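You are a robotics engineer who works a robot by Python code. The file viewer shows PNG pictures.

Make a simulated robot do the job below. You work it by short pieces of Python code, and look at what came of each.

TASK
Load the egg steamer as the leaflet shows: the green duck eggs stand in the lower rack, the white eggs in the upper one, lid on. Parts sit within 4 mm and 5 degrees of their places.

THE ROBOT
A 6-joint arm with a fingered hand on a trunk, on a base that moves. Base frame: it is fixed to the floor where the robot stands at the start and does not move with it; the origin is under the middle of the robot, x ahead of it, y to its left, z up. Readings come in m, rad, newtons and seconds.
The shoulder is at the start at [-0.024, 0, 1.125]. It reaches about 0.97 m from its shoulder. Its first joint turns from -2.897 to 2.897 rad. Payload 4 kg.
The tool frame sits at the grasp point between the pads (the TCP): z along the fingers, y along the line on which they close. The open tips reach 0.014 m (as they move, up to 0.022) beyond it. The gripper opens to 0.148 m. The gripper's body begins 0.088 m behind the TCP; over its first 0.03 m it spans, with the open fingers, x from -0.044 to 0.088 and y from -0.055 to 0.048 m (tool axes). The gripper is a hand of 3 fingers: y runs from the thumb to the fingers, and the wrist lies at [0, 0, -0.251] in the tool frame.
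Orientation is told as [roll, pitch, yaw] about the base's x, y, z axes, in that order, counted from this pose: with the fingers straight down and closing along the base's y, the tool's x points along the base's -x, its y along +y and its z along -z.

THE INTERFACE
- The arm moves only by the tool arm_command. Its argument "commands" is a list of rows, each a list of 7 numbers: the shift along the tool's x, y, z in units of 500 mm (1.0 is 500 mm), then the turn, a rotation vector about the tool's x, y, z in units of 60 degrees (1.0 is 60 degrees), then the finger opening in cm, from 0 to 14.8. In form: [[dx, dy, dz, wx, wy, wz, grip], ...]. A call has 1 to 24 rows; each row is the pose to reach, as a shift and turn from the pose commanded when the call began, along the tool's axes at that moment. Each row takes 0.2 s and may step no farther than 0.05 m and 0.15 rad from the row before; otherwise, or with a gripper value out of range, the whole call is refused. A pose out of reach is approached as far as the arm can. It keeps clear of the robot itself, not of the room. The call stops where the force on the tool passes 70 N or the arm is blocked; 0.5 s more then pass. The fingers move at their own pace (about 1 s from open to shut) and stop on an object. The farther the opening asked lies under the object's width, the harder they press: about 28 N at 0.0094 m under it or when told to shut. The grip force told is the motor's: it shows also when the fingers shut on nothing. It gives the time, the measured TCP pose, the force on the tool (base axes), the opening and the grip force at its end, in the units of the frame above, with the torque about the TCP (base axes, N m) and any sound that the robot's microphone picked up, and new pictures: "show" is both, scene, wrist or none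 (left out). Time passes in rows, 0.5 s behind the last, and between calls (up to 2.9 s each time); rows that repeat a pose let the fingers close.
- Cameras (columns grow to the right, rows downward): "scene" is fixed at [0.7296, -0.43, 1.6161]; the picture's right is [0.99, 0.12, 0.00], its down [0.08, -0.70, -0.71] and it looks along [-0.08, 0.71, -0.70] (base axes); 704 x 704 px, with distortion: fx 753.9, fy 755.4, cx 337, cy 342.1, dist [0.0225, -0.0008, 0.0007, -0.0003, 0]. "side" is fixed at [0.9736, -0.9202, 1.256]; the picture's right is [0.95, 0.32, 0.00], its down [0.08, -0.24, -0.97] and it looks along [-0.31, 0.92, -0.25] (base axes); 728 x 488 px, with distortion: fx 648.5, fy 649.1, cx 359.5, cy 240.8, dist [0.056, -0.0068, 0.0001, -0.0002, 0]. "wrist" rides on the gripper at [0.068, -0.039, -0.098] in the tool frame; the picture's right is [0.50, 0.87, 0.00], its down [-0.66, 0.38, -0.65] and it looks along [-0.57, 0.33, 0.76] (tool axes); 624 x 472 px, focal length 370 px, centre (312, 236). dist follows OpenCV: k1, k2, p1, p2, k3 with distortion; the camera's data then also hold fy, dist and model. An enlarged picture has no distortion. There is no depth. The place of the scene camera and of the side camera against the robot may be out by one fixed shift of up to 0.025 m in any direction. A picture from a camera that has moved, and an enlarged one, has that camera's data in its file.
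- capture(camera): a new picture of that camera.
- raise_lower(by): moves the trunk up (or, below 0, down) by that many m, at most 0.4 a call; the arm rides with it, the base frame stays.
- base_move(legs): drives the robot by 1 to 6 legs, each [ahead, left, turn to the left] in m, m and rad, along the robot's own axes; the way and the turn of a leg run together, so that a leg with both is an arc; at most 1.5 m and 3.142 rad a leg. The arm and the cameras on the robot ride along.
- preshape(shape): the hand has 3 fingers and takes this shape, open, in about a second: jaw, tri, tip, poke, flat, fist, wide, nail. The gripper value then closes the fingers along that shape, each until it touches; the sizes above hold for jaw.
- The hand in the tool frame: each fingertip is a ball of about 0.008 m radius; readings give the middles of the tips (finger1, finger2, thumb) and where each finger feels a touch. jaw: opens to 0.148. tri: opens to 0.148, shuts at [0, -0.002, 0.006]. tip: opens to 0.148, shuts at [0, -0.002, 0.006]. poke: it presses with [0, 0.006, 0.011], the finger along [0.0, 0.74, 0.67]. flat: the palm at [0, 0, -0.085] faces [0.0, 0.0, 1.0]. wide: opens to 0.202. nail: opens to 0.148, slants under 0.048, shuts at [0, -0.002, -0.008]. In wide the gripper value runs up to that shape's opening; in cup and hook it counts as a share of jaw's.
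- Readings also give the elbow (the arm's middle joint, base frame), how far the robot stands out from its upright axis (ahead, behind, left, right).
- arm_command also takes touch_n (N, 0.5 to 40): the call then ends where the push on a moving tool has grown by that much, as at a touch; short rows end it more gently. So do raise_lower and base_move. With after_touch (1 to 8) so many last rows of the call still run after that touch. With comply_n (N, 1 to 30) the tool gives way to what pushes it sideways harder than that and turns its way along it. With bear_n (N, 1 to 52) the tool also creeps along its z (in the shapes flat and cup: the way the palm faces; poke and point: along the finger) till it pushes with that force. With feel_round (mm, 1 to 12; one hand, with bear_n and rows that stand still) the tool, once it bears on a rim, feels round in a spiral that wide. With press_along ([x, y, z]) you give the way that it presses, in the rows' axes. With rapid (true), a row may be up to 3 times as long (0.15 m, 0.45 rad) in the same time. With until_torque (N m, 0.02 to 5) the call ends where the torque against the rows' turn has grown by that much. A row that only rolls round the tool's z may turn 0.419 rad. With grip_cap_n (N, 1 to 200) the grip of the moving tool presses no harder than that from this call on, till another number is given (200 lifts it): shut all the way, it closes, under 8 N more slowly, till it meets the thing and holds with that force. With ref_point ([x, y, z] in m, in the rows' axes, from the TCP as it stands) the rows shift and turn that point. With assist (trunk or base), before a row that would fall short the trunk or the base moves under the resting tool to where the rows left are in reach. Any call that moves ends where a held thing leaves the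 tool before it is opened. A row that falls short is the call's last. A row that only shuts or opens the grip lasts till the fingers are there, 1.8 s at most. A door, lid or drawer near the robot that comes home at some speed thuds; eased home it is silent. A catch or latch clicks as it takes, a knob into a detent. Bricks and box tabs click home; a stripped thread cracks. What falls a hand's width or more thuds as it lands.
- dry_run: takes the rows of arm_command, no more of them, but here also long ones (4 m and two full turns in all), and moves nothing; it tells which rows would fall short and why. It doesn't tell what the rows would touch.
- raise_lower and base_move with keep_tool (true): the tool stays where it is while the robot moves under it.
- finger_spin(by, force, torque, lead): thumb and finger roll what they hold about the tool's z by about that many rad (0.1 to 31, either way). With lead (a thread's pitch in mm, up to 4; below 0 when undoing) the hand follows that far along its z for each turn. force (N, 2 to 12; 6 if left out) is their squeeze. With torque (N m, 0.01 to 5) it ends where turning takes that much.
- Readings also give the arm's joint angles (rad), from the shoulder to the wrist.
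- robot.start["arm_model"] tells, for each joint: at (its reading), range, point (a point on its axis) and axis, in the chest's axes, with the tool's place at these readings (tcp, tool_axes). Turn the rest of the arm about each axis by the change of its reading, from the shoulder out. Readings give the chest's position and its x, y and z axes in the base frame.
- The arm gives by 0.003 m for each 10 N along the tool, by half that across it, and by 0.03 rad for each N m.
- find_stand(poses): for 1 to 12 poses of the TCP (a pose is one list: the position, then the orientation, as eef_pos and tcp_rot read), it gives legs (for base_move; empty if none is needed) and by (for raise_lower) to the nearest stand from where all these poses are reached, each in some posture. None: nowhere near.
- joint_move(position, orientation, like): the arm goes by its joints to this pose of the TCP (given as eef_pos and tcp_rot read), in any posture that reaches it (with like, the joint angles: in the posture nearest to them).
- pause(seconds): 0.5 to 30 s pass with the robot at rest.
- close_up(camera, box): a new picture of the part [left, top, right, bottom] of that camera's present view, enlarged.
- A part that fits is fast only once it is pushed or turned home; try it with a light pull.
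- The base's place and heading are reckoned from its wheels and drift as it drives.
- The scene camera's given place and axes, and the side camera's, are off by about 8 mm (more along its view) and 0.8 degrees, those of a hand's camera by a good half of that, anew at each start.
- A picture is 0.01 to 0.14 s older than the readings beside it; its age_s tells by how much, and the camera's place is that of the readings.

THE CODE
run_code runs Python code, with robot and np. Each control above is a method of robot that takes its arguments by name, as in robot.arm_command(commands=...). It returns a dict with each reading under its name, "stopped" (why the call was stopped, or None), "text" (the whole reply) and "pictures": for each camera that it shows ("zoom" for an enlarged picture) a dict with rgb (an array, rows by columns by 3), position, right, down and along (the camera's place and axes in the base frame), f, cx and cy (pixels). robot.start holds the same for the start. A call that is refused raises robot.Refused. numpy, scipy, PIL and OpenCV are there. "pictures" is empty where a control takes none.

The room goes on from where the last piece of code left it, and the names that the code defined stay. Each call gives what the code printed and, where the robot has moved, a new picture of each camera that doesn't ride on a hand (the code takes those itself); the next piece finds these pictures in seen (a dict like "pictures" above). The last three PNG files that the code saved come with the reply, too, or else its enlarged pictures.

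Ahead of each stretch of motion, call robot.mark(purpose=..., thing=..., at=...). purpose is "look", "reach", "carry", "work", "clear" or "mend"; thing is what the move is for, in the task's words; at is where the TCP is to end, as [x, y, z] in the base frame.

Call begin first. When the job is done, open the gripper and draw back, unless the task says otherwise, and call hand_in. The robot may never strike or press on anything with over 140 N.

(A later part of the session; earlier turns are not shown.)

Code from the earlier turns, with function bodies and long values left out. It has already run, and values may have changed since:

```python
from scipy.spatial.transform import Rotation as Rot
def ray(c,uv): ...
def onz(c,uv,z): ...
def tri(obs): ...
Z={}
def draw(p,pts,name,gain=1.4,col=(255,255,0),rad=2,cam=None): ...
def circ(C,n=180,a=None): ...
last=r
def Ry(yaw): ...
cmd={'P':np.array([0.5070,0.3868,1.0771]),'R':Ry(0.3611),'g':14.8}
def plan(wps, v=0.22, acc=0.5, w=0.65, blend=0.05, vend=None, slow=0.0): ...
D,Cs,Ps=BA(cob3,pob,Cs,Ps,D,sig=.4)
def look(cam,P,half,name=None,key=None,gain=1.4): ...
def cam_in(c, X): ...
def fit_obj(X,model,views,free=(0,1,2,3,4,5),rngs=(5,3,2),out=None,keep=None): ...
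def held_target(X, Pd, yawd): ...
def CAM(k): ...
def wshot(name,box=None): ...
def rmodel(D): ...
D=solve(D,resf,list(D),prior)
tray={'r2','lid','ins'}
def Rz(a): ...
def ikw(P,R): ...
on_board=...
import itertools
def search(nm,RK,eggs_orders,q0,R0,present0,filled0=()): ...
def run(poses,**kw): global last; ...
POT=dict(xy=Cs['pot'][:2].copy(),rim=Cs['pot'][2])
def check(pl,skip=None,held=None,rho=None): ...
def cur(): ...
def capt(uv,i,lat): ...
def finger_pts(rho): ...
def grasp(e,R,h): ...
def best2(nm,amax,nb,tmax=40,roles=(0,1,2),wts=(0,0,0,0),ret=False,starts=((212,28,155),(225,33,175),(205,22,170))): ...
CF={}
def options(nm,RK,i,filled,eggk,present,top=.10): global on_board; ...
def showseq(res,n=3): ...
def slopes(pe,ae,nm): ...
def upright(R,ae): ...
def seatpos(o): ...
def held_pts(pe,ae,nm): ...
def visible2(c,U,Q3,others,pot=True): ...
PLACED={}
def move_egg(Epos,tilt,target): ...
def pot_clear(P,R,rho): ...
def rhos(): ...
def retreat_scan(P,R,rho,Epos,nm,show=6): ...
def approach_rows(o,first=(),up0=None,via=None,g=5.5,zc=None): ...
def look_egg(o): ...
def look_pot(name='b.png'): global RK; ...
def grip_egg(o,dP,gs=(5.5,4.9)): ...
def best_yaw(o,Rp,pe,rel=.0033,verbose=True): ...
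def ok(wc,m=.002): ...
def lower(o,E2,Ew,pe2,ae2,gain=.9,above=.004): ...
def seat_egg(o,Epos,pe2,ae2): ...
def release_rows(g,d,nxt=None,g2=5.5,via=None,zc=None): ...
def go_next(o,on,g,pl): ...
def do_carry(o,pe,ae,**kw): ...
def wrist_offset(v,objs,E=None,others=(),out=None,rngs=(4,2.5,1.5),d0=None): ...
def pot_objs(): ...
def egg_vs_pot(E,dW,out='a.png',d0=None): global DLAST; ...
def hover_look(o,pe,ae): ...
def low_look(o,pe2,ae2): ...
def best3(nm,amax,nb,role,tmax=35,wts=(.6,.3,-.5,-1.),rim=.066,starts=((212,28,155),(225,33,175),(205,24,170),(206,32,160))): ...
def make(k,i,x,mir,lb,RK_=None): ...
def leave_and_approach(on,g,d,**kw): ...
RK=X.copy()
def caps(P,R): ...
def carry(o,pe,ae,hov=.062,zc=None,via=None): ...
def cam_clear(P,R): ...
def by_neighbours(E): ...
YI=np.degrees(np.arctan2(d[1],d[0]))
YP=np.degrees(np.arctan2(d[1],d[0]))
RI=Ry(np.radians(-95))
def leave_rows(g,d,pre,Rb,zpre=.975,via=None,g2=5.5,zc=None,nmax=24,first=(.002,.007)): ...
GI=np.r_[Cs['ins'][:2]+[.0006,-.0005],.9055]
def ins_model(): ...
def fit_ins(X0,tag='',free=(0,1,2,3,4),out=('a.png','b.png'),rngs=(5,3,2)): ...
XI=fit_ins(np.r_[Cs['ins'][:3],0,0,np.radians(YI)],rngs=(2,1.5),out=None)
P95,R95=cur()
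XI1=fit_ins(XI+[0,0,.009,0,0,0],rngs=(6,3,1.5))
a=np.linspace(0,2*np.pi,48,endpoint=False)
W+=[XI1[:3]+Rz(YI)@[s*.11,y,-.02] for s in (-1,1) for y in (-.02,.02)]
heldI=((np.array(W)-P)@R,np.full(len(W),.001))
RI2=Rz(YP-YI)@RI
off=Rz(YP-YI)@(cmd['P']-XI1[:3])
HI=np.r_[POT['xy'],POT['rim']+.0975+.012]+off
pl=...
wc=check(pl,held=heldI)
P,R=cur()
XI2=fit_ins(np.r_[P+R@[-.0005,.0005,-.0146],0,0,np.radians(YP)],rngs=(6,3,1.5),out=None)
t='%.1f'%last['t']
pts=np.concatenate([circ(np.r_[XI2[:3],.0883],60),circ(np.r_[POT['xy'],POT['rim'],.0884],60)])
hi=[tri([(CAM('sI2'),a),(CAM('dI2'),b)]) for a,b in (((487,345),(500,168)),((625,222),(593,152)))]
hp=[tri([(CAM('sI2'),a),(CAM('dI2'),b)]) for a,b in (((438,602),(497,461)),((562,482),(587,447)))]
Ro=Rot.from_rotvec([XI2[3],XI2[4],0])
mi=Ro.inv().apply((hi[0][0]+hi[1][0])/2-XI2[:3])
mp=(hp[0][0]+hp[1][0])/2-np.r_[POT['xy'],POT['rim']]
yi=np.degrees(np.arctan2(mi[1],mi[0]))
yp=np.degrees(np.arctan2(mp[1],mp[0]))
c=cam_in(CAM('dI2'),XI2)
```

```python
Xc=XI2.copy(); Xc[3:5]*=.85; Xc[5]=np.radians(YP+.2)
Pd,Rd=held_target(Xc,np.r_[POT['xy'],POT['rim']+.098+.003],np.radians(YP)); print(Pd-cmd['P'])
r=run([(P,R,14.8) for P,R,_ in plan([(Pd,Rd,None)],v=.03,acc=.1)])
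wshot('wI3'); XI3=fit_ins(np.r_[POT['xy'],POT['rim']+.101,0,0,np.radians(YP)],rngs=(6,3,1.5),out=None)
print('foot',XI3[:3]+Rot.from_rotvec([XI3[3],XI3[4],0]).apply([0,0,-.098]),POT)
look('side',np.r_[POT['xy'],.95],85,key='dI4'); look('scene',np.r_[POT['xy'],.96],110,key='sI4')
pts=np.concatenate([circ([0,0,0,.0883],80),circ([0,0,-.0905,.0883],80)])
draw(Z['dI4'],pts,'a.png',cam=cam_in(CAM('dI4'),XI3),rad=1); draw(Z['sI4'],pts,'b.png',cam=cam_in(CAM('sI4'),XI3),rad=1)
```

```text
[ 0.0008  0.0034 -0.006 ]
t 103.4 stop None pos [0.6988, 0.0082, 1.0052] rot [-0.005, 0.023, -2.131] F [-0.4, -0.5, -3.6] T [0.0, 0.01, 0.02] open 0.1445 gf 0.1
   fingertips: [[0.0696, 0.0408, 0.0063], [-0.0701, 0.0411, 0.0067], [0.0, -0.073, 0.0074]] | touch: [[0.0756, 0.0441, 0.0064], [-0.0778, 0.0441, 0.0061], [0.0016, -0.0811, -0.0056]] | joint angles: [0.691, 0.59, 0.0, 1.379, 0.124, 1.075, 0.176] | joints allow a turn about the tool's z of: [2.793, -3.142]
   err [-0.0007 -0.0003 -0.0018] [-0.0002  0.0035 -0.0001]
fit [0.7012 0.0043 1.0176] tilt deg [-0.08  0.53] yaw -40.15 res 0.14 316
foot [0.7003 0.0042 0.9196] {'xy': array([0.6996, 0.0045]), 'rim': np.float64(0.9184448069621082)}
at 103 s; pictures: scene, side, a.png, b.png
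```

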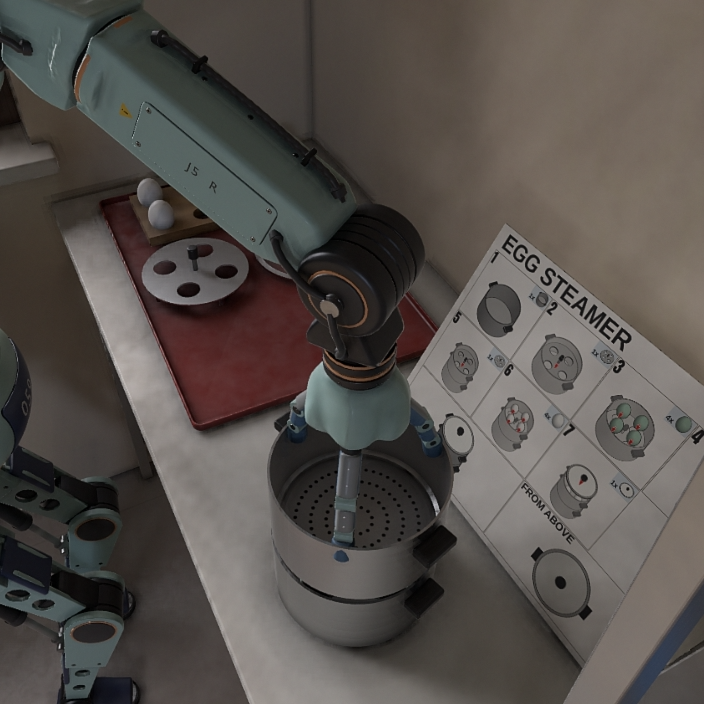

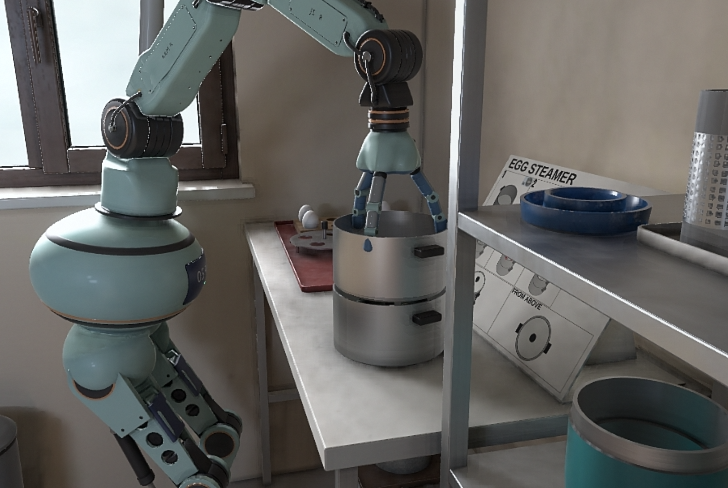

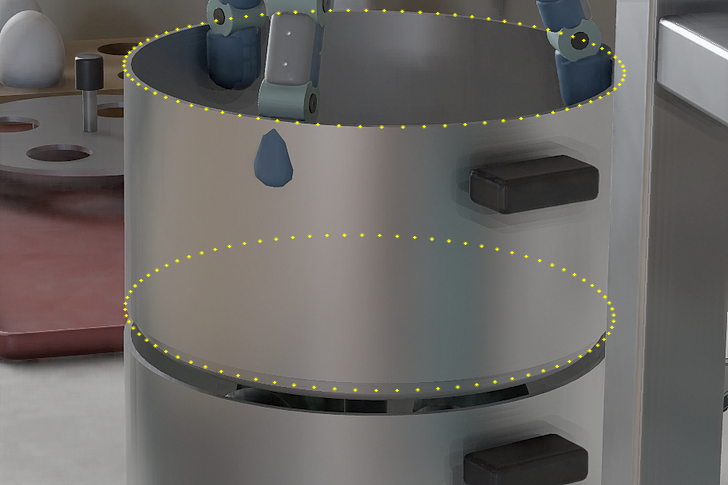

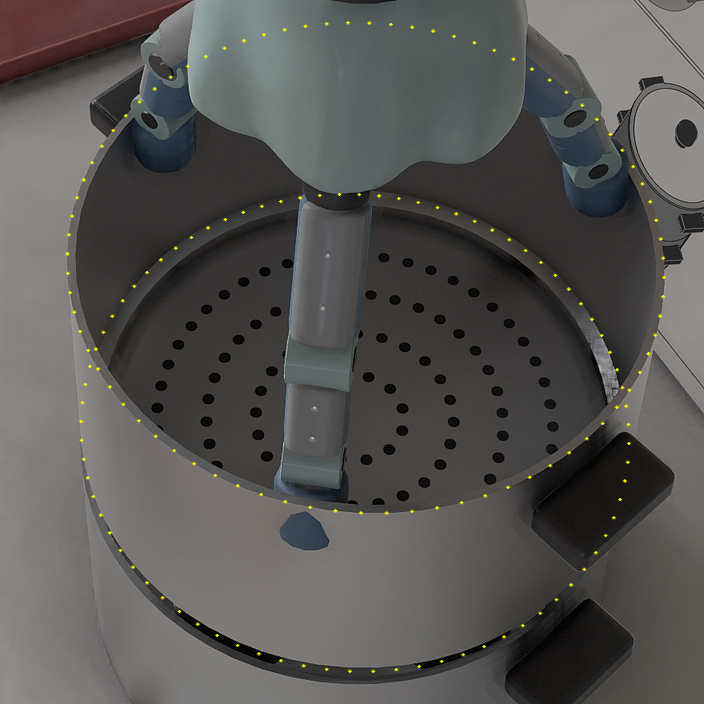

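```python
P0=cmd['P']+[-.0005,.0002,0]; R0=Rot.from_rotvec([0,-np.radians(.25),0]).as_matrix()@cmd['R']
r=run([(P0+[0,0,-z],R0,14.8) for z in (.001,.003,.005,.007,.009,.011,.013)],touch_n=5)
wshot('wI4'); XI4=fit_ins(np.r_[POT['xy'],POT['rim']+.0905,0,0,np.radians(YP)],rngs=(6,3,1.5),out=None)
look('side',np.r_[POT['xy'],.95],85,'a.png'); look('scene',np.r_[POT['xy'],.96],110,'b.png');
```

```text
t 105.3 stop None pos [0.6997, 0.0091, 0.9933] rot [-0.003, 0.029, -2.131] F [0.9, -0.2, -1.1] T [-0.09, 0.13, -0.03] open 0.1388 gf 0.1
   fingertips: [[0.0664, 0.0417, 0.0035], [-0.0706, 0.04, 0.0059], [0.0003, -0.0736, 0.0081]] | touch: [[0.0735, 0.0458, -0.0081], [-0.0791, 0.042, 0.0041], [0.0025, -0.0815, 0.0049]] | joint angles: [0.689, 0.602, 0.0, 1.395, 0.129, 1.044, 0.171] | joints allow a turn about the tool's z of: [2.793, -3.142]
   err [ 0.0007  0.0004 -0.0007] [ 0.0038  0.003  -0.0001]
fit [0.7009 0.005  1.0058] tilt deg [0.05 0.02] yaw -40.15 res 0.16 317
at 106 s; pictures: scene, side, a.png, b.png
```

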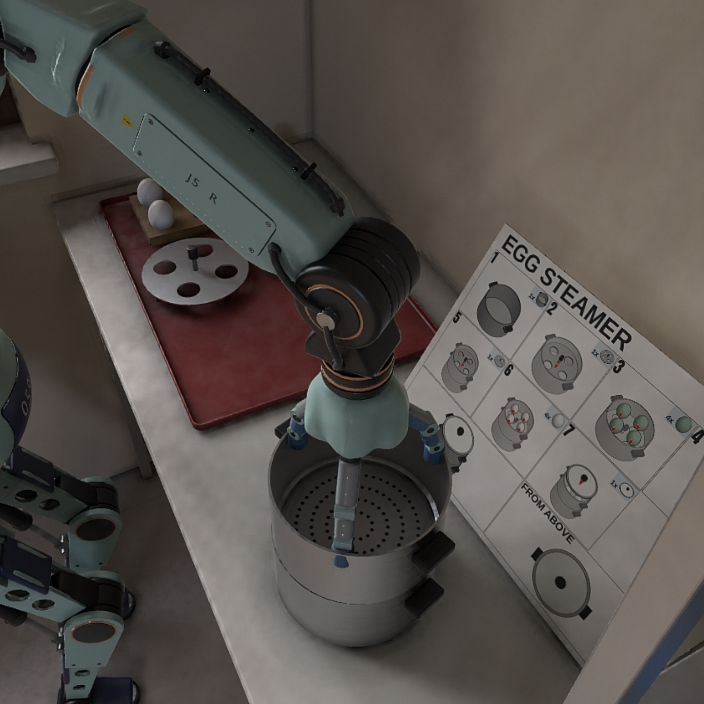

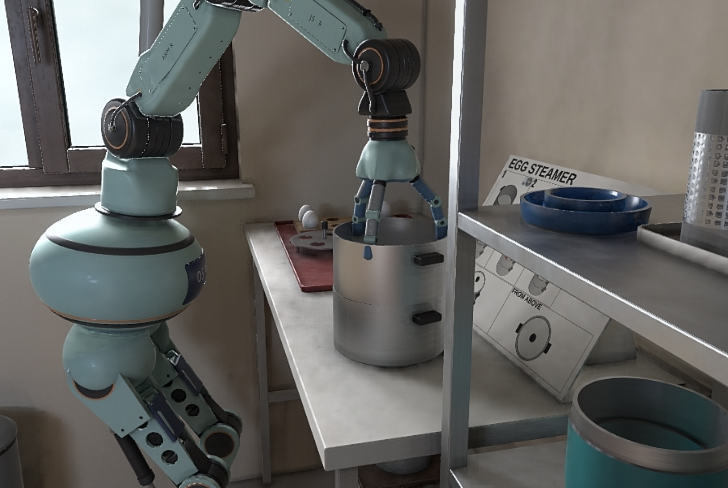

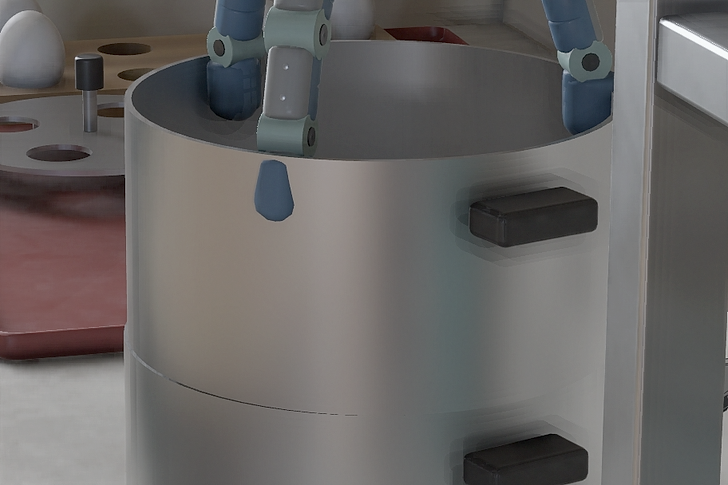

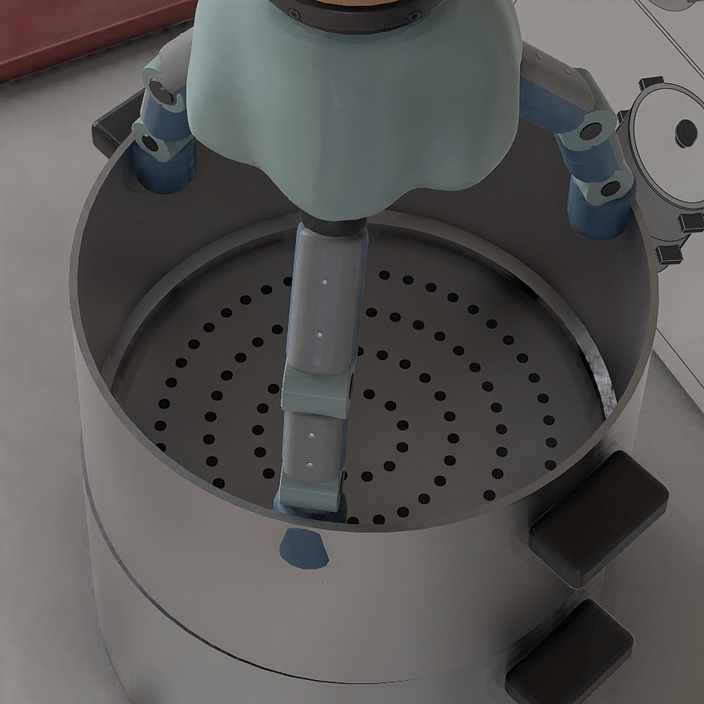

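```python
LOWER=dict(RK=RK.copy(),eggs=dict(PLACED)); PLACED={}
POT.update(xy=XI4[:2].copy(),rim=XI4[2]); RK=np.r_[POT['xy'],POT['rim']-.0675,0,0,np.radians(50)]
for nb in ((1,1),(1,0)): CF['w',nb]=[best3('w',16,nb,ro,tmax=33,rim=.068,wts=(.6,.3,-.5,-1.5)) for ro in (0,1,2)]
CF['w',(0,0)]=CF['w',(1,0)]
tray={'lid'}
Rrel=Ry(np.radians(-122)); qrel=ikw(np.r_[POT['xy'],.977],Rrel)[0]
resw=search('w',RK,list(itertools.permutations(['w1','w2','w3','w4'])),qrel,Rrel,set(on_board))
print(len(resw)); showseq(resw,4); tray={'lid','r2'}
```

```text
w amax 16 (1, 1) role 0 [210.9  29.3 161.1   6.5] [1.8 2.1 2.9 4. ] [14.  3. 16.]
w amax 16 (1, 1) role 0 [212.2  29.7 158.7   6.7] [1.8 2.1 2.9 4.9] [15.  3. 16.]
w amax 16 (1, 1) role 1 [329.1  22.  155.8   6.6] [1.4 1.7 2.5 6. ] [16. 16.  3.]
w amax 16 (1, 1) role 1 [330.   22.8 153.    6.6] [1.4 1.7 2.5 6.3] [16. 16.  3.]
w amax 16 (1, 1) role 2 [451.3  29.8 149.9   5.5] [0.6 0.9 1.7 3.9] [ 0. 16. 14.]
w amax 16 (1, 1) role 2 [449.   28.3 154.7   5.2] [0.6 0.9 1.7 3. ] [ 0. 16. 13.]
w amax 16 (1, 0) role 0 [214.8  32.9 157.9   6.7] [2.7 3.  6.2 4.8] [16.  3. 16.]
w amax 16 (1, 0) role 0 [214.9  32.9 158.    6.7] [2.7 3.1 6.2 4.8] [16.  3. 16.]
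w amax 16 (1, 0) role 1 [331.7  27.5 154.4   6.1] [ 2.3  2.6 12.1  4.4] [16. 16.  1.]
w amax 16 (1, 0) role 1 [332.5  28.6 152.6   5.8] [ 2.3  2.6 11.   4.4] [15. 16.  0.]
w amax 16 (1, 0) role 2 [451.9  31.8 152.    5.3] [1.3 1.7 7.8 3.4] [-1. 16. 14.]
w amax 16 (1, 0) role 2 [451.9  31.8 151.8   5.3] [1.3 1.6 7.8 3.4] [-1. 16. 14.]
990
11.8
   w1 H 3 mir 0 role 1 lean 32 114 [-0.68  0.75  0.    1.63  0.16  1.09  0.44] [ 0.55  0.61  0.    1.55 -0.54  0.66 -1.72] 0.007 [16. 16.  1.]
   w4 H 0 mir 1 role 0 lean 302 252 [-0.5   0.89  0.    1.33  0.74  0.77 -0.81] [ 0.83  0.78  0.    1.29  0.73  1.19 -1.09] 0.006 [ 1. 18. 16.]
   w3 H 1 mir 1 role 1 lean 32 346 [-0.79  0.83  0.    1.46  0.19  1.16  0.45] [ 0.64  0.9   0.    0.98  0.06  1.64 -0.1 ] 0.009 [15. 17.  1.]
   w2 H 2 mir 0 role 1 lean 32 26 [-0.59  0.98  0.    1.06  0.08  1.34  0.49] [ 0.64  0.81  0.    1.12 -0.18  1.39 -0.57] 0.009 [16. 16.  3.]
11.88
   w3 H 3 mir 0 role 1 lean 32 114 [-0.79  0.83  0.    1.46  0.19  1.16  0.54] [ 0.55  0.61  0.    1.55 -0.54  0.66 -1.72] 0.008 [16. 16.  1.]
   w4 H 0 mir 1 role 0 lean 302 252 [-0.5   0.89  0.    1.33  0.74  0.77 -0.81] [ 0.83  0.78  0.    1.29  0.73  1.19 -1.09] 0.006 [ 1. 18. 16.]
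   w1 H 1 mir 1 role 1 lean 32 346 [-0.68  0.75  0.    1.63  0.16  1.09  0.35] [ 0.64  0.9   0.    0.98  0.06  1.64 -0.1 ] 0.008 [15. 17.  1.]
   w2 H 2 mir 0 role 1 lean 32 26 [-0.59  0.98  0.    1.06  0.08  1.34  0.49] [ 0.64  0.81  0.    1.12 -0.18  1.39 -0.57] 0.009 [16. 16.  3.]
11.98
   w1 H 3 mir 0 role 1 lean 32 114 [-0.68  0.75  0.    1.63  0.16  1.09  0.44] [ 0.55  0.61  0.    1.55 -0.54  0.66 -1.72] 0.007 [16. 16.  1.]
   w4 H 0 mir 1 role 0 lean 302 252 [-0.5   0.89  0.    1.33  0.74  0.77 -0.81] [ 0.83  0.78  0.    1.29  0.73  1.19 -1.09] 0.006 [ 1. 18. 16.]
   w2 H 1 mir 1 role 1 lean 32 346 [-0.58  1.07  0.    0.9   0.11  1.5   0.32] [ 0.64  0.9   0.    0.98  0.06  1.64 -0.1 ] 0.009 [15. 17.  1.]
   w3 H 2 mir 0 role 1 lean 32 26 [-0.81  0.77  0.    1.55  0.14  1.04  0.65] [ 0.64  0.81  0.    1.12 -0.18  1.39 -0.57] 0.009 [16. 16.  3.]
12.01
   w4 H 0 mir 1 role 1 lean 302 256 [-0.54  0.88  0.    1.31  0.58  0.76  1.45] [0.8  0.77 0.   1.27 0.62 1.18 1.05] 0.008 [15. 17.  1.]
   w1 H 3 mir 0 role 0 lean 32 118 [-0.66  0.81  0.    1.54  0.19  1.21  2.52] [ 0.52  0.58  0.    1.65 -0.76  0.58  0.54] 0.008 [16.  3. 16.]
   w3 H 2 mir 0 role 1 lean 32 24 [-0.79  0.83  0.    1.46  0.19  1.16  0.54] [ 0.62  0.89  0.    1.   -0.22  1.52 -0.6 ] 0.008 [16. 16.  1.]
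   w2 H 1 mir 1 role 1 lean 32 344 [-0.59  0.98  0.    1.06  0.08  1.34  0.26] [ 0.64  0.81  0.    1.12  0.07  1.48 -0.16] 0.01 [15. 17.  3.]
at 106 s; pictures: none, as the robot has not moved
```

```python
SEQW=resw[0][3]
RR=Ry(np.radians(-80)); G2=np.r_[Cs['r2'][:2],.8945-.0085+.005]; pre=G2+[0,0,.04]
robot.mark(purpose='clear',thing='steamer insert',at=(cmd['P']+[0,0,.06]).tolist())
run([(cmd['P'],cmd['R'],11.5)])
pl=plan([(np.r_[cmd['P'][:2],1.065],None,None),(np.r_[pre[:2],1.0],RR,None),(pre,RR,None)],v=.22,blend=[.035,.06])
pl=[(P,R,11.5 if (P[2]<1.045 and np.linalg.norm(P[:2]-POT['xy'])<.15) else 3.2) for P,R,_ in pl]; wc=check(pl); ok(wc,.003)
robot.mark(purpose='reach',thing='upper rack',at=G2.tolist())
r=run(pl)
t='w%.1f'%last['t']; wshot(t); wshot(t)
Xw=fit_obj(np.r_[Cs['r2'][:3],0,0,np.radians(2.1)],rmodel(D),[t],free=(0,1,2,5),rngs=(8,4,2),out=['a.png'])
dP=Xw[:3]-Cs['r2'][:3]-(cur()[0]-cmd['P']); print('correction',dP)
XI5=fit_ins(XI4,rngs=(3,1.5),out=None)
look('side',np.r_[POT['xy'],.95],85,'b.png',key='dI5'); look('scene',np.r_[POT['xy'],.96],118,'c.png',key='sI5');
```

```text
t 106.5 stop None pos [0.6993, 0.0093, 0.9935] rot [0.001, 0.031, -2.131] F [-0.3, -0.4, -0.7] T [-0.01, -0.03, 0.04] open 0.1241 gf 0.1
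   mean force: [0.17, -0.59, 0.62] | fingertips: [[0.0586, 0.0337, 0.0063], [-0.059, 0.0336, 0.0057], [0.0, -0.0674, 0.0055]] | joint angles: [0.691, 0.597, 0.0, 1.401, 0.131, 1.035, 0.169] | joints allow a turn about the tool's z of: [2.793, -3.142]
   err [ 0.0003  0.0006 -0.0005] [ 0.0034 -0.0014 -0.0003]
rows 17 step 0.044 turn 0.061 dq [0.12 0.09 0.   0.15 0.03 0.09 0.08] J6min 0.55 J7 0.16 0.76 q end [-0.48  0.28  0.    2.2  -0.12  0.55  0.76]
   near {'r2': 27, 'pot': 4}
t 110.5 stop None pos [0.3978, 0.4702, 0.9327] rot [0.002, 0.0, -1.394] F [-0.8, -0.1, 0.1] T [0.03, -0.02, -0.01] open 0.0325 gf 0.2
   fingertips: [[0.021, 0.0122, 0.0065], [-0.0211, 0.0116, 0.0063], [0.0002, -0.0238, 0.0056]] | joint angles: [-0.482, 0.272, 0.0, 2.197, -0.115, 0.555, 0.761] | joints allow a turn about the tool's z of: [2.269, -3.665]
   err [-0.0019  0.0008  0.0017] [ 0.0003 -0.002   0.0023]
fit [0.3994 0.4689 0.8512] tilt deg [0. 0.] yaw 1.97 res 0.16 179
correction [ 0.0004 -0.001  -0.0018]
fit [0.6994 0.0062 1.0058] tilt deg [0.14 0.  ] yaw -40.15 res 0.16 474
at 110 s; pictures: scene, side, a.png, b.png, c.png
```

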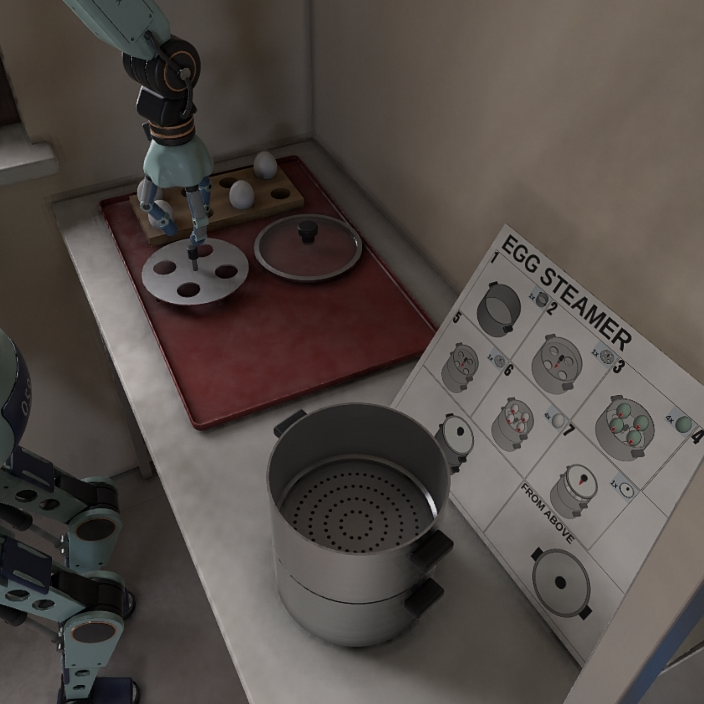

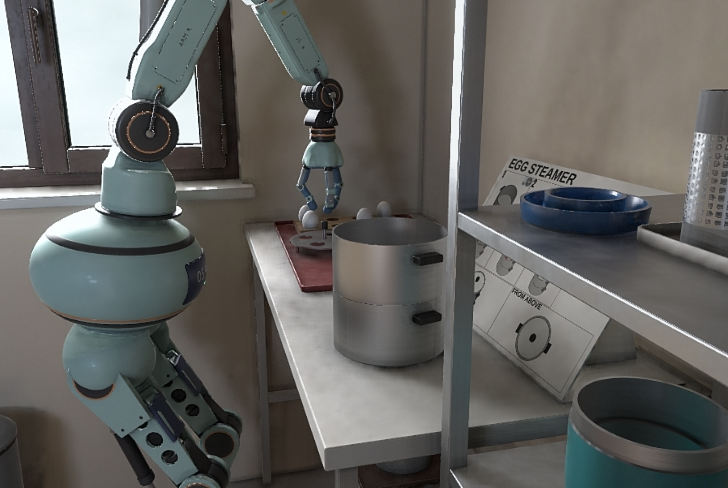

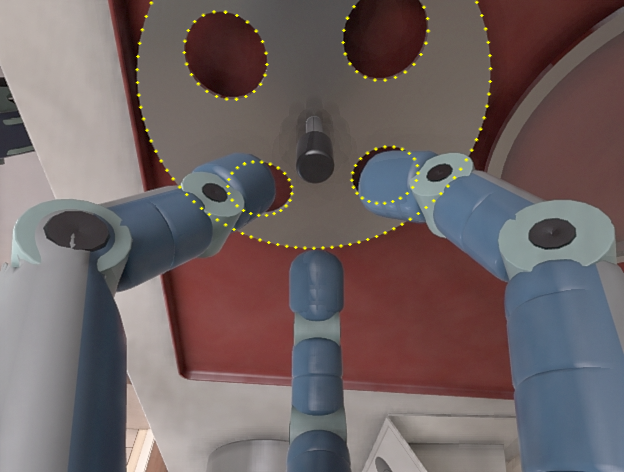

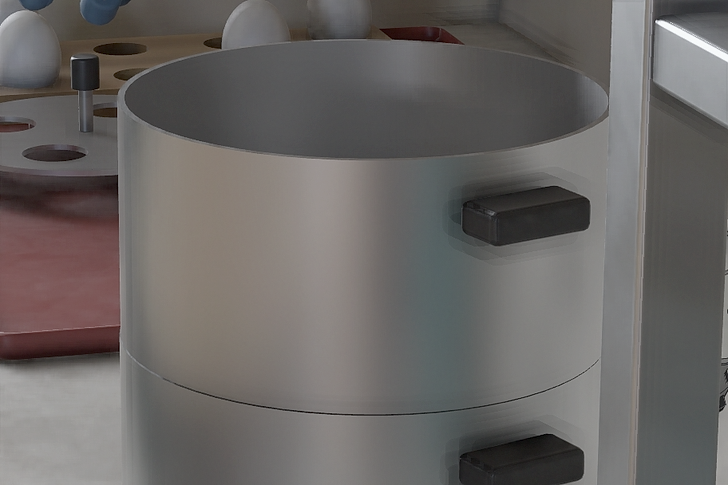

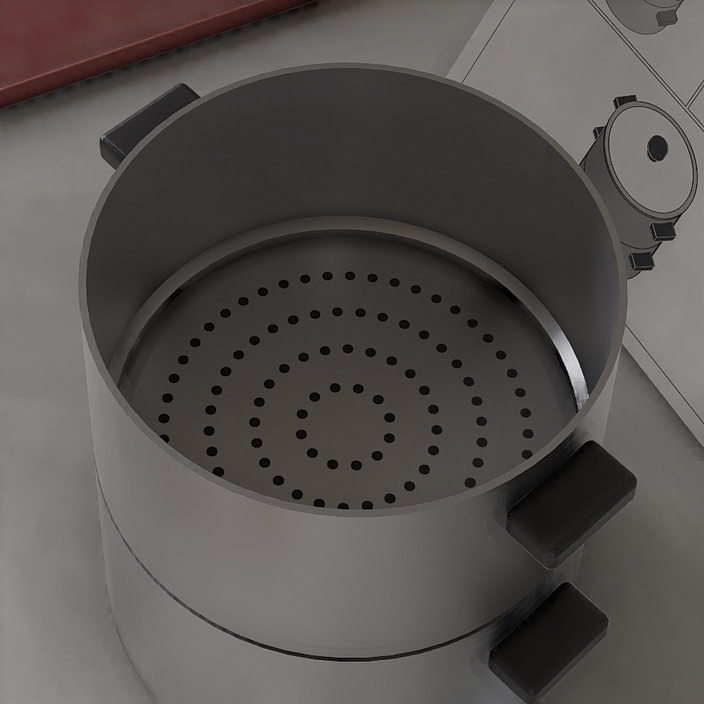

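```python
POT.update(xy=XI5[:2].copy(),rim=XI5[2])
a=onz(CAM('sI5'),[(554,554),(636,481),(101,138),(184,85)],POT['rim']-.0158); d=a[:2].mean(0)-a[2:].mean(0); YI2=np.degrees(np.arctan2(d[1],d[0])); print('insert yaw',YI2,a.mean(0),'pot handle',onz(CAM('sI5'),[(535,690),(607,621)],.9026))
G=G2+dP*.8
robot.mark(purpose='reach',thing='upper rack',at=G.tolist())
pl=[(P,R,3.2) for P,R,_ in plan([(G,RR,None)],v=.07,acc=.25)]; pl[-1]=(G,RR,2.1)
r=run(pl+[(G,RR,2.1),(G,RR,0.),(G,RR,0.)],grip_cap_n=7.5)
def fit_rack(X0,wrist=True,side=True,out=('a.png','b.png',None)):
    t='%.1f'%last['t']; wshot('w'+t); wshot('w'+t); look('scene',X0[:3],70 if X0[2]<.9 else 105,key='s'+t); vs=['s'+t]
    if side: look('side',X0[:3],80,key='d'+t); vs.append('d'+t)
    Xf=fit_obj(X0,rmodel(D),vs,rngs=(7,4,2),out=out[:len(vs)]); Xw=fit_obj(X0,rmodel(D),['w'+t],rngs=(9,5,2),out=['c.png'])
    P,R=cur(); print('in tool: fixed',R.T@(Xf[:3]-P),'wrist',R.T@(Xw[:3]-P)); return Xf,Xw
Xf,Xw=fit_rack(np.r_[Cs['r2'][:3],0,0,np.radians(2.1)],side=False)
```

```text
insert yaw -40.68646600186042 [0.6998 0.0061 0.99  ] pot handle [[ 0.7706 -0.0777  0.9026]
 [ 0.7934 -0.0506  0.9026]]
t 112.3 stop None pos [0.4007, 0.4685, 0.8899] rot [0.002, 0.0, -1.394] F [0.7, 0.5, -0.6] T [-0.01, 0.0, 0.0] open 0.0205 gf 7.7
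   mean force: [0.02, 0.16, 0.08] | fingertips: [[0.0112, 0.0056, 0.0045], [-0.0114, 0.0057, 0.0033], [-0.0001, -0.0158, 0.0034]] | touch: [[0.0065, 0.0026, 0.0038], [-0.0068, 0.002, 0.0039], [-0.0001, -0.0098, 0.0038]] | joint angles: [-0.471, 0.372, 0.0, 2.21, -0.14, 0.442, 0.778] | joints allow a turn about the tool's z of: [2.269, -3.665]
   err [ 0.0007 -0.0001  0.0003] [ 0.0003 -0.002   0.0023]
fit [0.3983 0.4697 0.8511] tilt deg [ 0.05 -0.  ] yaw 1.93 res 0.08 267
fit [0.3991 0.4681 0.8507] tilt deg [-0.18  0.08] yaw 1.86 res 0.12 174
in tool: fixed [ 0.0011 -0.0024  0.0394] wrist [-0.0005 -0.0018  0.0398]
at 112 s; pictures: scene, side, a.png, c.png
```

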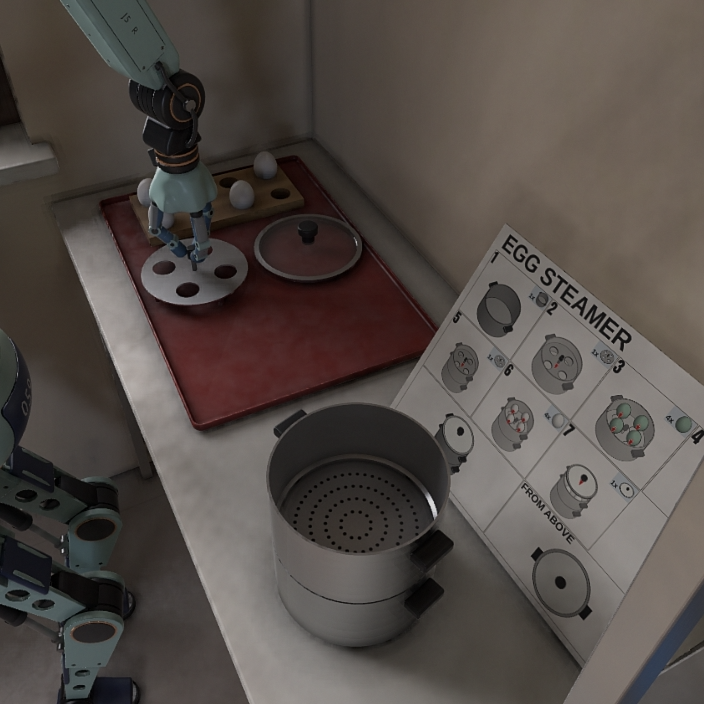

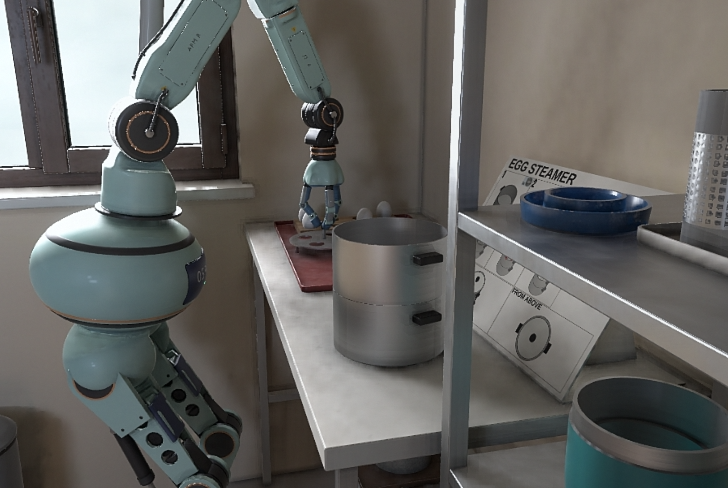

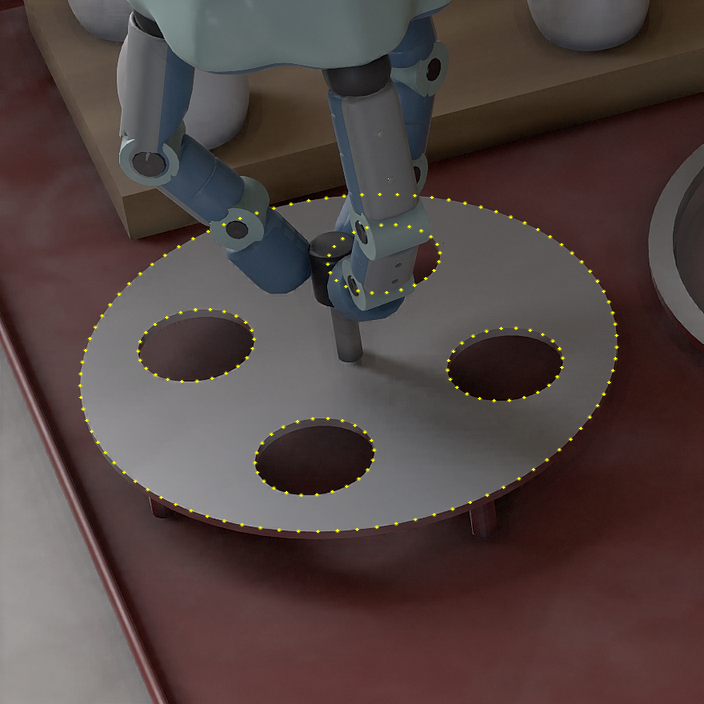

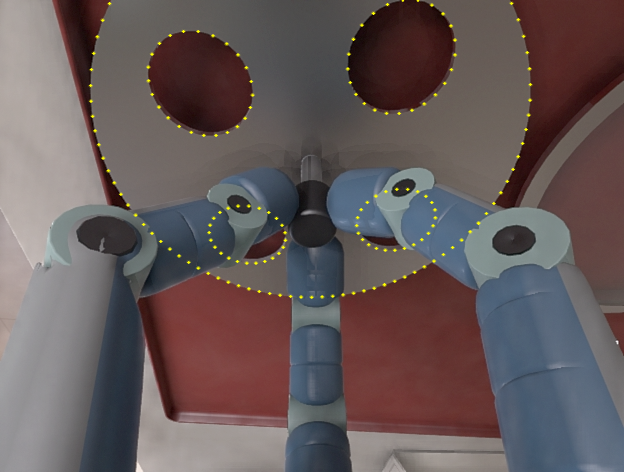

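```python
Xr=(Xf+Xw)/2; Xr[3:5]=0; P,R=cur()
W=[Xr[:3]+[.083*np.cos(x),.083*np.sin(x),z] for x in np.linspace(0,2*np.pi,36) for z in (0,-.027)]; heldR=((np.array(W)-P)@R,np.full(len(W),.001))
Xr[5]+=np.pi/2
Pd,Rd=held_target(Xr,np.r_[POT['xy'],POT['rim']+.042],np.radians(49.6)); tray.discard('r2')
pl=[(P,R,0.) for P,R,_ in plan([(cmd['P']+[0,0,.12],RR,None),([.57,.205,1.11],Rz(-27)@RR,None),(Pd+[0,0,.018],Rd,None),(Pd,Rd,None)],v=.19,acc=.35,blend=[.07,.1,.016])]
wc=check(pl,held=heldR,rho=.013); ok(wc,.008)
robot.mark(purpose='carry',thing='upper rack',at=(Pd-[0,0,.11]).tolist())
r=run(pl,grip_cap_n=15)
Xf,Xw=fit_rack(np.r_[POT['xy'],POT['rim']+.042,0,0,np.radians(49.6)]); print(POT)
```

```text
rows 21 step 0.037 turn 0.055 dq [0.1  0.08 0.   0.12 0.02 0.1  0.06] J6min 0.44 J7 0.2 0.78 q end [0.7  0.53 0.   1.25 0.09 1.27 0.21]
   near {'board': -14, 'pot': 13}
t 117.0 stop None pos [0.7004, 0.0045, 1.0872] rot [-0.003, 0.004, -2.137] F [0.1, 0.2, -1.1] T [-0.02, -0.04, 0.02] open 0.02 gf 14.9
   fingertips: [[0.0114, 0.0062, 0.0036], [-0.0095, 0.0053, 0.0027], [-0.0003, -0.0148, 0.004]] | touch: [[0.0073, 0.0035, 0.003], [-0.0066, 0.0019, 0.0026], [0.0, -0.0106, 0.0037]] | joint angles: [0.698, 0.527, 0.0, 1.248, 0.094, 1.267, 0.206] | joints allow a turn about the tool's z of: [2.793, -3.142]
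   err [ 0.0002 -0.0006  0.0008] [ 0.005   0.0004 -0.0025]
fit [0.6981 0.0063 1.0461] tilt deg [-0.07 -1.14] yaw 49.23 res 0.11 489
fit [0.6994 0.0053 1.0469] tilt deg [-0.21 -1.02] yaw 49.17 res 0.11 166
in tool: fixed [ 0.0002 -0.0027  0.0405] wrist [ 0.0001 -0.001   0.0397]
{'xy': array([0.6994, 0.0062]), 'rim': np.float64(1.0057706858122504)}
at 117 s; pictures: scene, side, a.png, b.png, c.png
```

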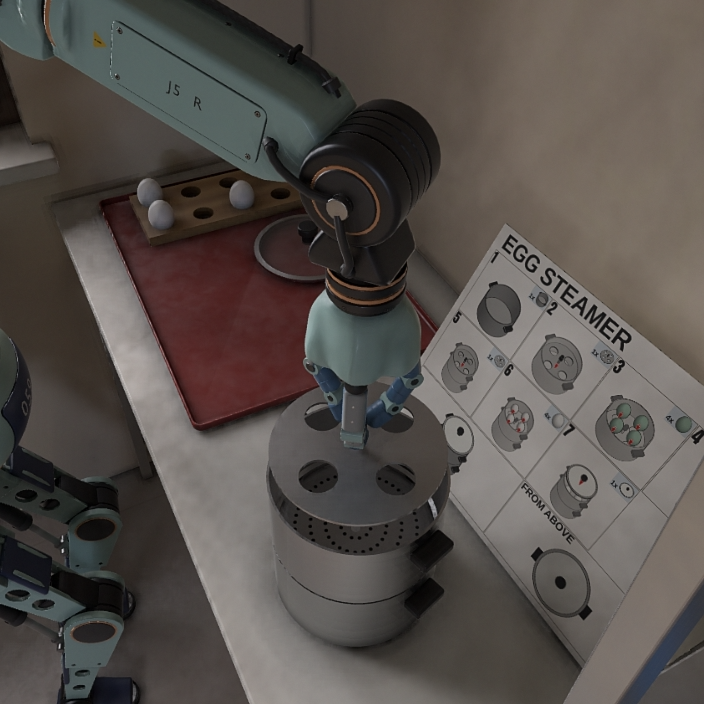

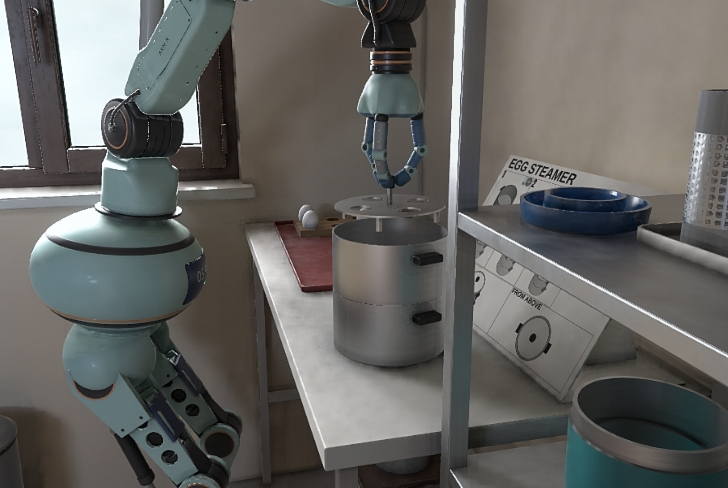

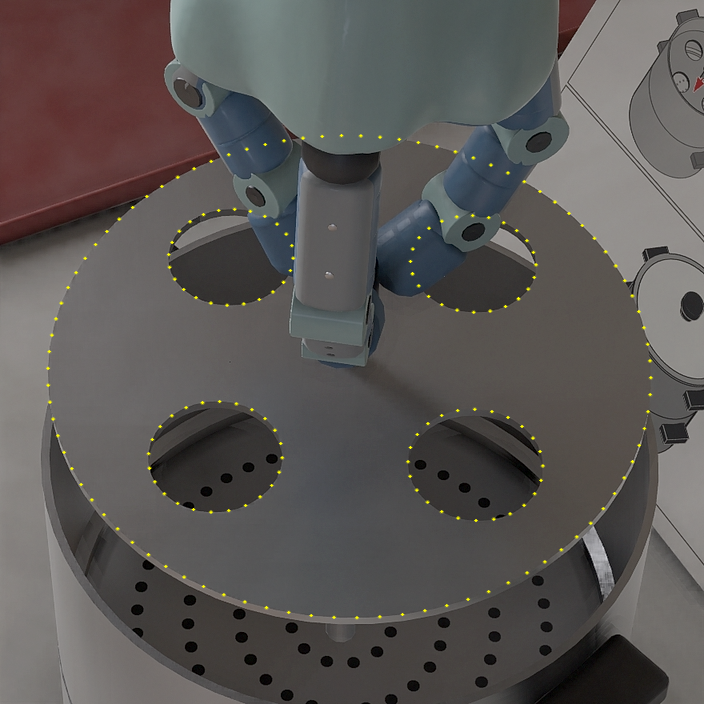

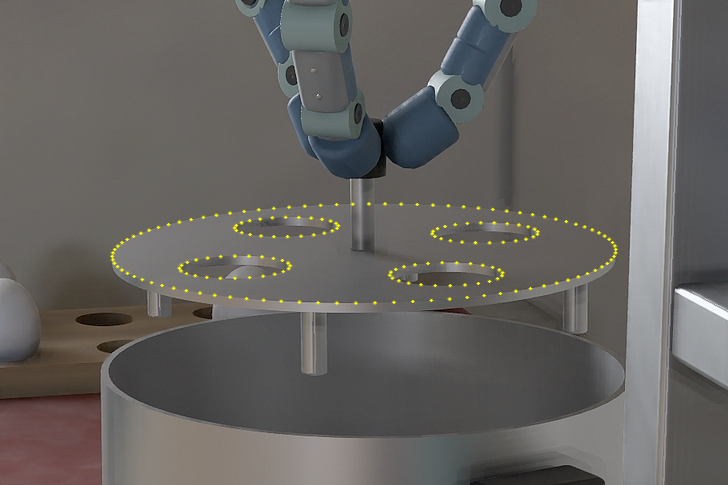

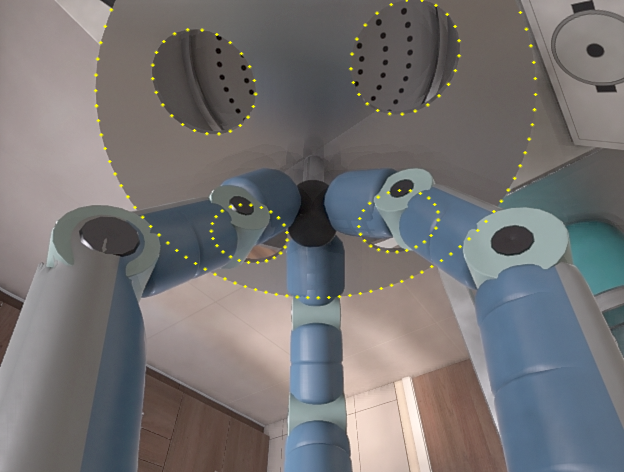

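```python
Pd,Rd=held_target(Xf,np.array([.6995,.0057,.938]),np.radians(49.7))
robot.mark(purpose='carry',thing='upper rack',at=Pd.tolist())
r=run([(P,R,0.) for P,R,_ in plan([(Pd+[0,0,.085],Rd,0),(Pd+[0,0,.009],Rd,0)],v=.1,acc=.3,blend=.01)])
r=run([(Pd+[0,0,z],Rd,0.) for z in (.006,.003,.001,-.001,-.003,-.005,-.007)],touch_n=3)
print(cmd['P']-Pd)
t='%.1f'%last['t']; wshot('w'+t); wshot('w'+t); look('scene',np.r_[POT['xy'],.975],112,key='s'+t)
z0=.938+cmd['P'][2]-Pd[2]
Xw=fit_obj(np.r_[.6995,.0057,z0,0,0,np.radians(49.7)],rmodel(D),['w'+t],rngs=(8,4,2),out=['a.png'])
Xs=fit_obj(np.r_[.6995,.0057,z0,0,0,np.radians(49.7)],rmodel(D)[1:],['s'+t],free=(0,1,2,5),rngs=(6,4,2),out=['b.png'])
```

```text
t 118.8 stop None pos [0.7018, 0.004, 0.9873] rot [-0.014, -0.007, -2.129] F [0.2, -1.0, -0.4] T [0.0, -0.03, -0.03] open 0.02 gf 14.9
   fingertips: [[0.0114, 0.0062, 0.0036], [-0.0095, 0.0053, 0.0027], [-0.0003, -0.0148, 0.004]] | touch: [[0.0069, 0.0031, 0.0034], [-0.0055, 0.0021, 0.0033], [-0.0002, -0.0095, 0.0044]] | joint angles: [0.681, 0.632, 0.0, 1.356, 0.091, 1.068, 0.197] | joints allow a turn about the tool's z of: [2.793, -3.142]
   err [-0.0006 -0.0005 -0.    ] [ 0.0003 -0.0043 -0.0027]
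t 120.7 stop stopped in row 7: the force on the tool changed by as much as was asked; the commanded pose now lies on the row's line, as far along as the tool got pos [0.701, 0.0039, 0.9782] rot [-0.014, -0.007, -2.129] F [0.0, 0.0, 1.2] T [0.01, 0.01, 0.03] open 0.0194 gf 15.0
   fingertips: [[0.0098, 0.0059, 0.004], [-0.011, 0.0054, 0.003], [-0.0003, -0.0148, 0.004]] | touch: [[0.0064, 0.0012, 0.0038], [-0.0053, 0.0016, 0.0049], [0.0, -0.0096, 0.0042]] | joint angles: [0.679, 0.644, 0.0, 1.365, 0.093, 1.047, 0.197] | joints allow a turn about the tool's z of: [2.793, -3.142] | stopped in row 7: the force on the tool changed by as much as was asked; the commanded pose now lies on the row's line, as far along as the tool got
   err [-0.0014 -0.0006  0.    ] [ 0.0003 -0.0043 -0.0027]
[ 0.      0.     -0.0001]
fit [0.6994 0.0047 0.9379] tilt deg [0.06 0.16] yaw 48.23 res 0.1 151
fit [0.6988 0.0057 0.9376] tilt deg [0. 0.] yaw 48.36 res 0.11 83
at 121 s; pictures: scene, side, a.png, b.png
```

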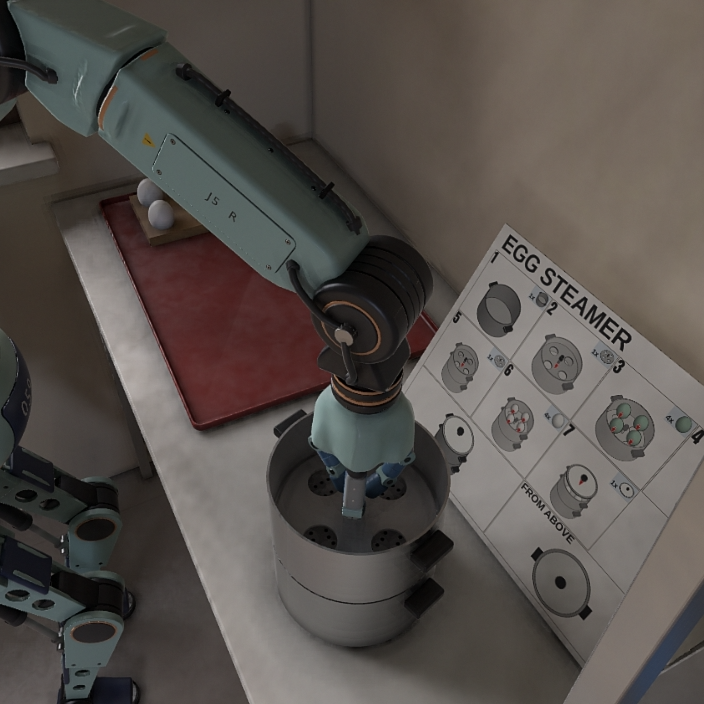

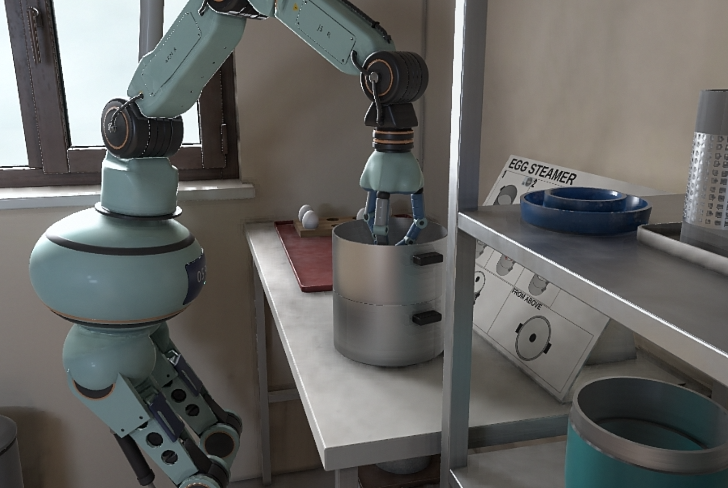

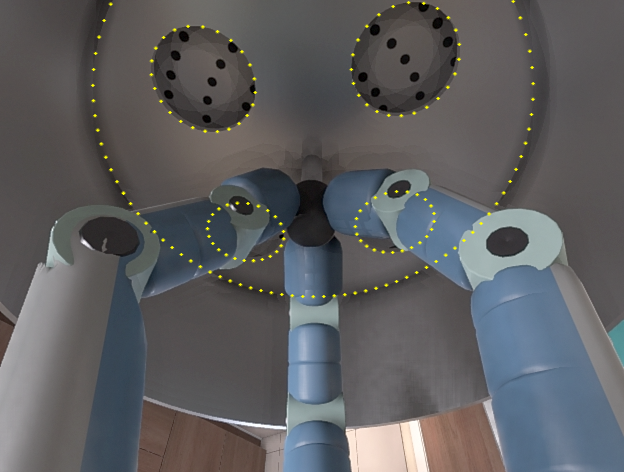

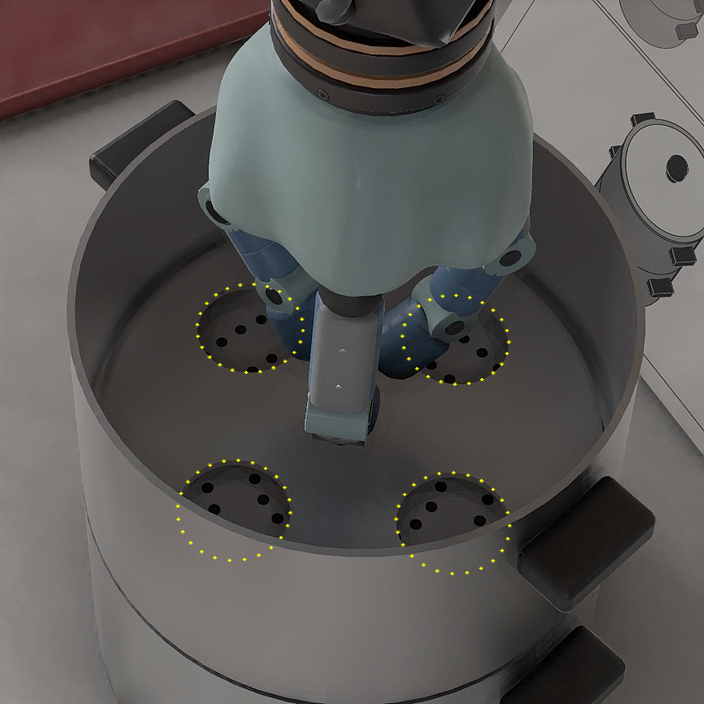

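```python
RK=np.r_[.6988,.0057,.9377,0,0,np.radians(48.35)]
def remake(o): return make(o['egg'],o['hole'],np.r_[o['cfg'],o['h']*1e3]+[0,1.2,0,-.3],o['mir'],o['lb'])
o=remake(SEQW[0])
pl=leave_rows(3.6,[0,0,1],o['Pb']+[0,0,.045],o['Rb'],g2=5.1,first=(.004,)); wc=check(pl); ok(wc,.003)
robot.mark(purpose='clear',thing='upper rack',at=(cmd['P']+[0,0,.08]).tolist())
run([(cmd['P'],cmd['R'],3.6)])
robot.mark(purpose='reach',thing='white egg',at=o['Pb'].tolist())
r=run(pl); dP=look_egg(o); X=look_pot()
```

```text
w1 3 lean 32 113 qb [-0.67  0.76  0.    1.61  0.16  1.12  0.43] q [ 0.54  0.61  0.    1.57 -0.59  0.67 -1.65] hover q [ 0.55  0.47  0.    1.48 -0.47  0.85 -1.82] [15. 16.  0.] {'board': 4, 'w3': 14}
rows 22 step 0.044 turn 0.087 dq [0.1  0.09 0.   0.12 0.02 0.07 0.03] J6min 1.05 J7 0.19 0.47 q end [-0.68  0.68  0.    1.61  0.16  1.2   0.45]
   near {'w3': 28, 'w1': 21, 'pot': 25}
t 121.8 stop None pos [0.701, 0.0038, 0.978] rot [-0.014, -0.007, -2.129] F [-0.1, -0.4, -0.9] T [-0.03, 0.02, -0.04] open 0.0367 gf 0.1
   mean force: [-0.08, -0.02, 0.36] | fingertips: [[0.0227, 0.0114, 0.0057], [-0.0229, 0.012, 0.0052], [0.0001, -0.0256, 0.0064]] | joint angles: [0.679, 0.644, 0.0, 1.365, 0.093, 1.045, 0.197] | joints allow a turn about the tool's z of: [2.793, -3.142]
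   err [-0.0014 -0.0007 -0.0002] [ 0.0003 -0.0043 -0.0027]
t 126.5 stop None pos [0.3146, 0.5926, 0.918] rot [-0.505, -0.02, -1.054] F [0.3, 0.4, 0.3] T [0.01, -0.02, -0.02] open 0.0524 gf 0.0
   fingertips: [[0.0295, 0.0163, 0.0057], [-0.0287, 0.0169, 0.0059], [-0.0003, -0.0338, 0.0058]] | joint angles: [-0.681, 0.677, 0.0, 1.609, 0.162, 1.203, 0.45] | joints allow a turn about the tool's z of: [2.443, -3.316]
   err [ 0.0001 -0.0004  0.0012] [ 0.0001  0.0045 -0.0011]
w1 seen off by [ 0.0004 -0.0009 -0.0007] state-cmd [ 0.0001 -0.0003  0.0016] rot [0.0005 0.0029 0.0006] -> correction [ 0.0003 -0.0006 -0.0024] res 0.05 72
rim [0.6994 0.0062] 0.11
fit [0.6988 0.0056 0.9377] tilt deg [0. 0.] yaw 48.36 res 0.09 112
at 126 s; pictures: scene, side, a.png, b.png
```

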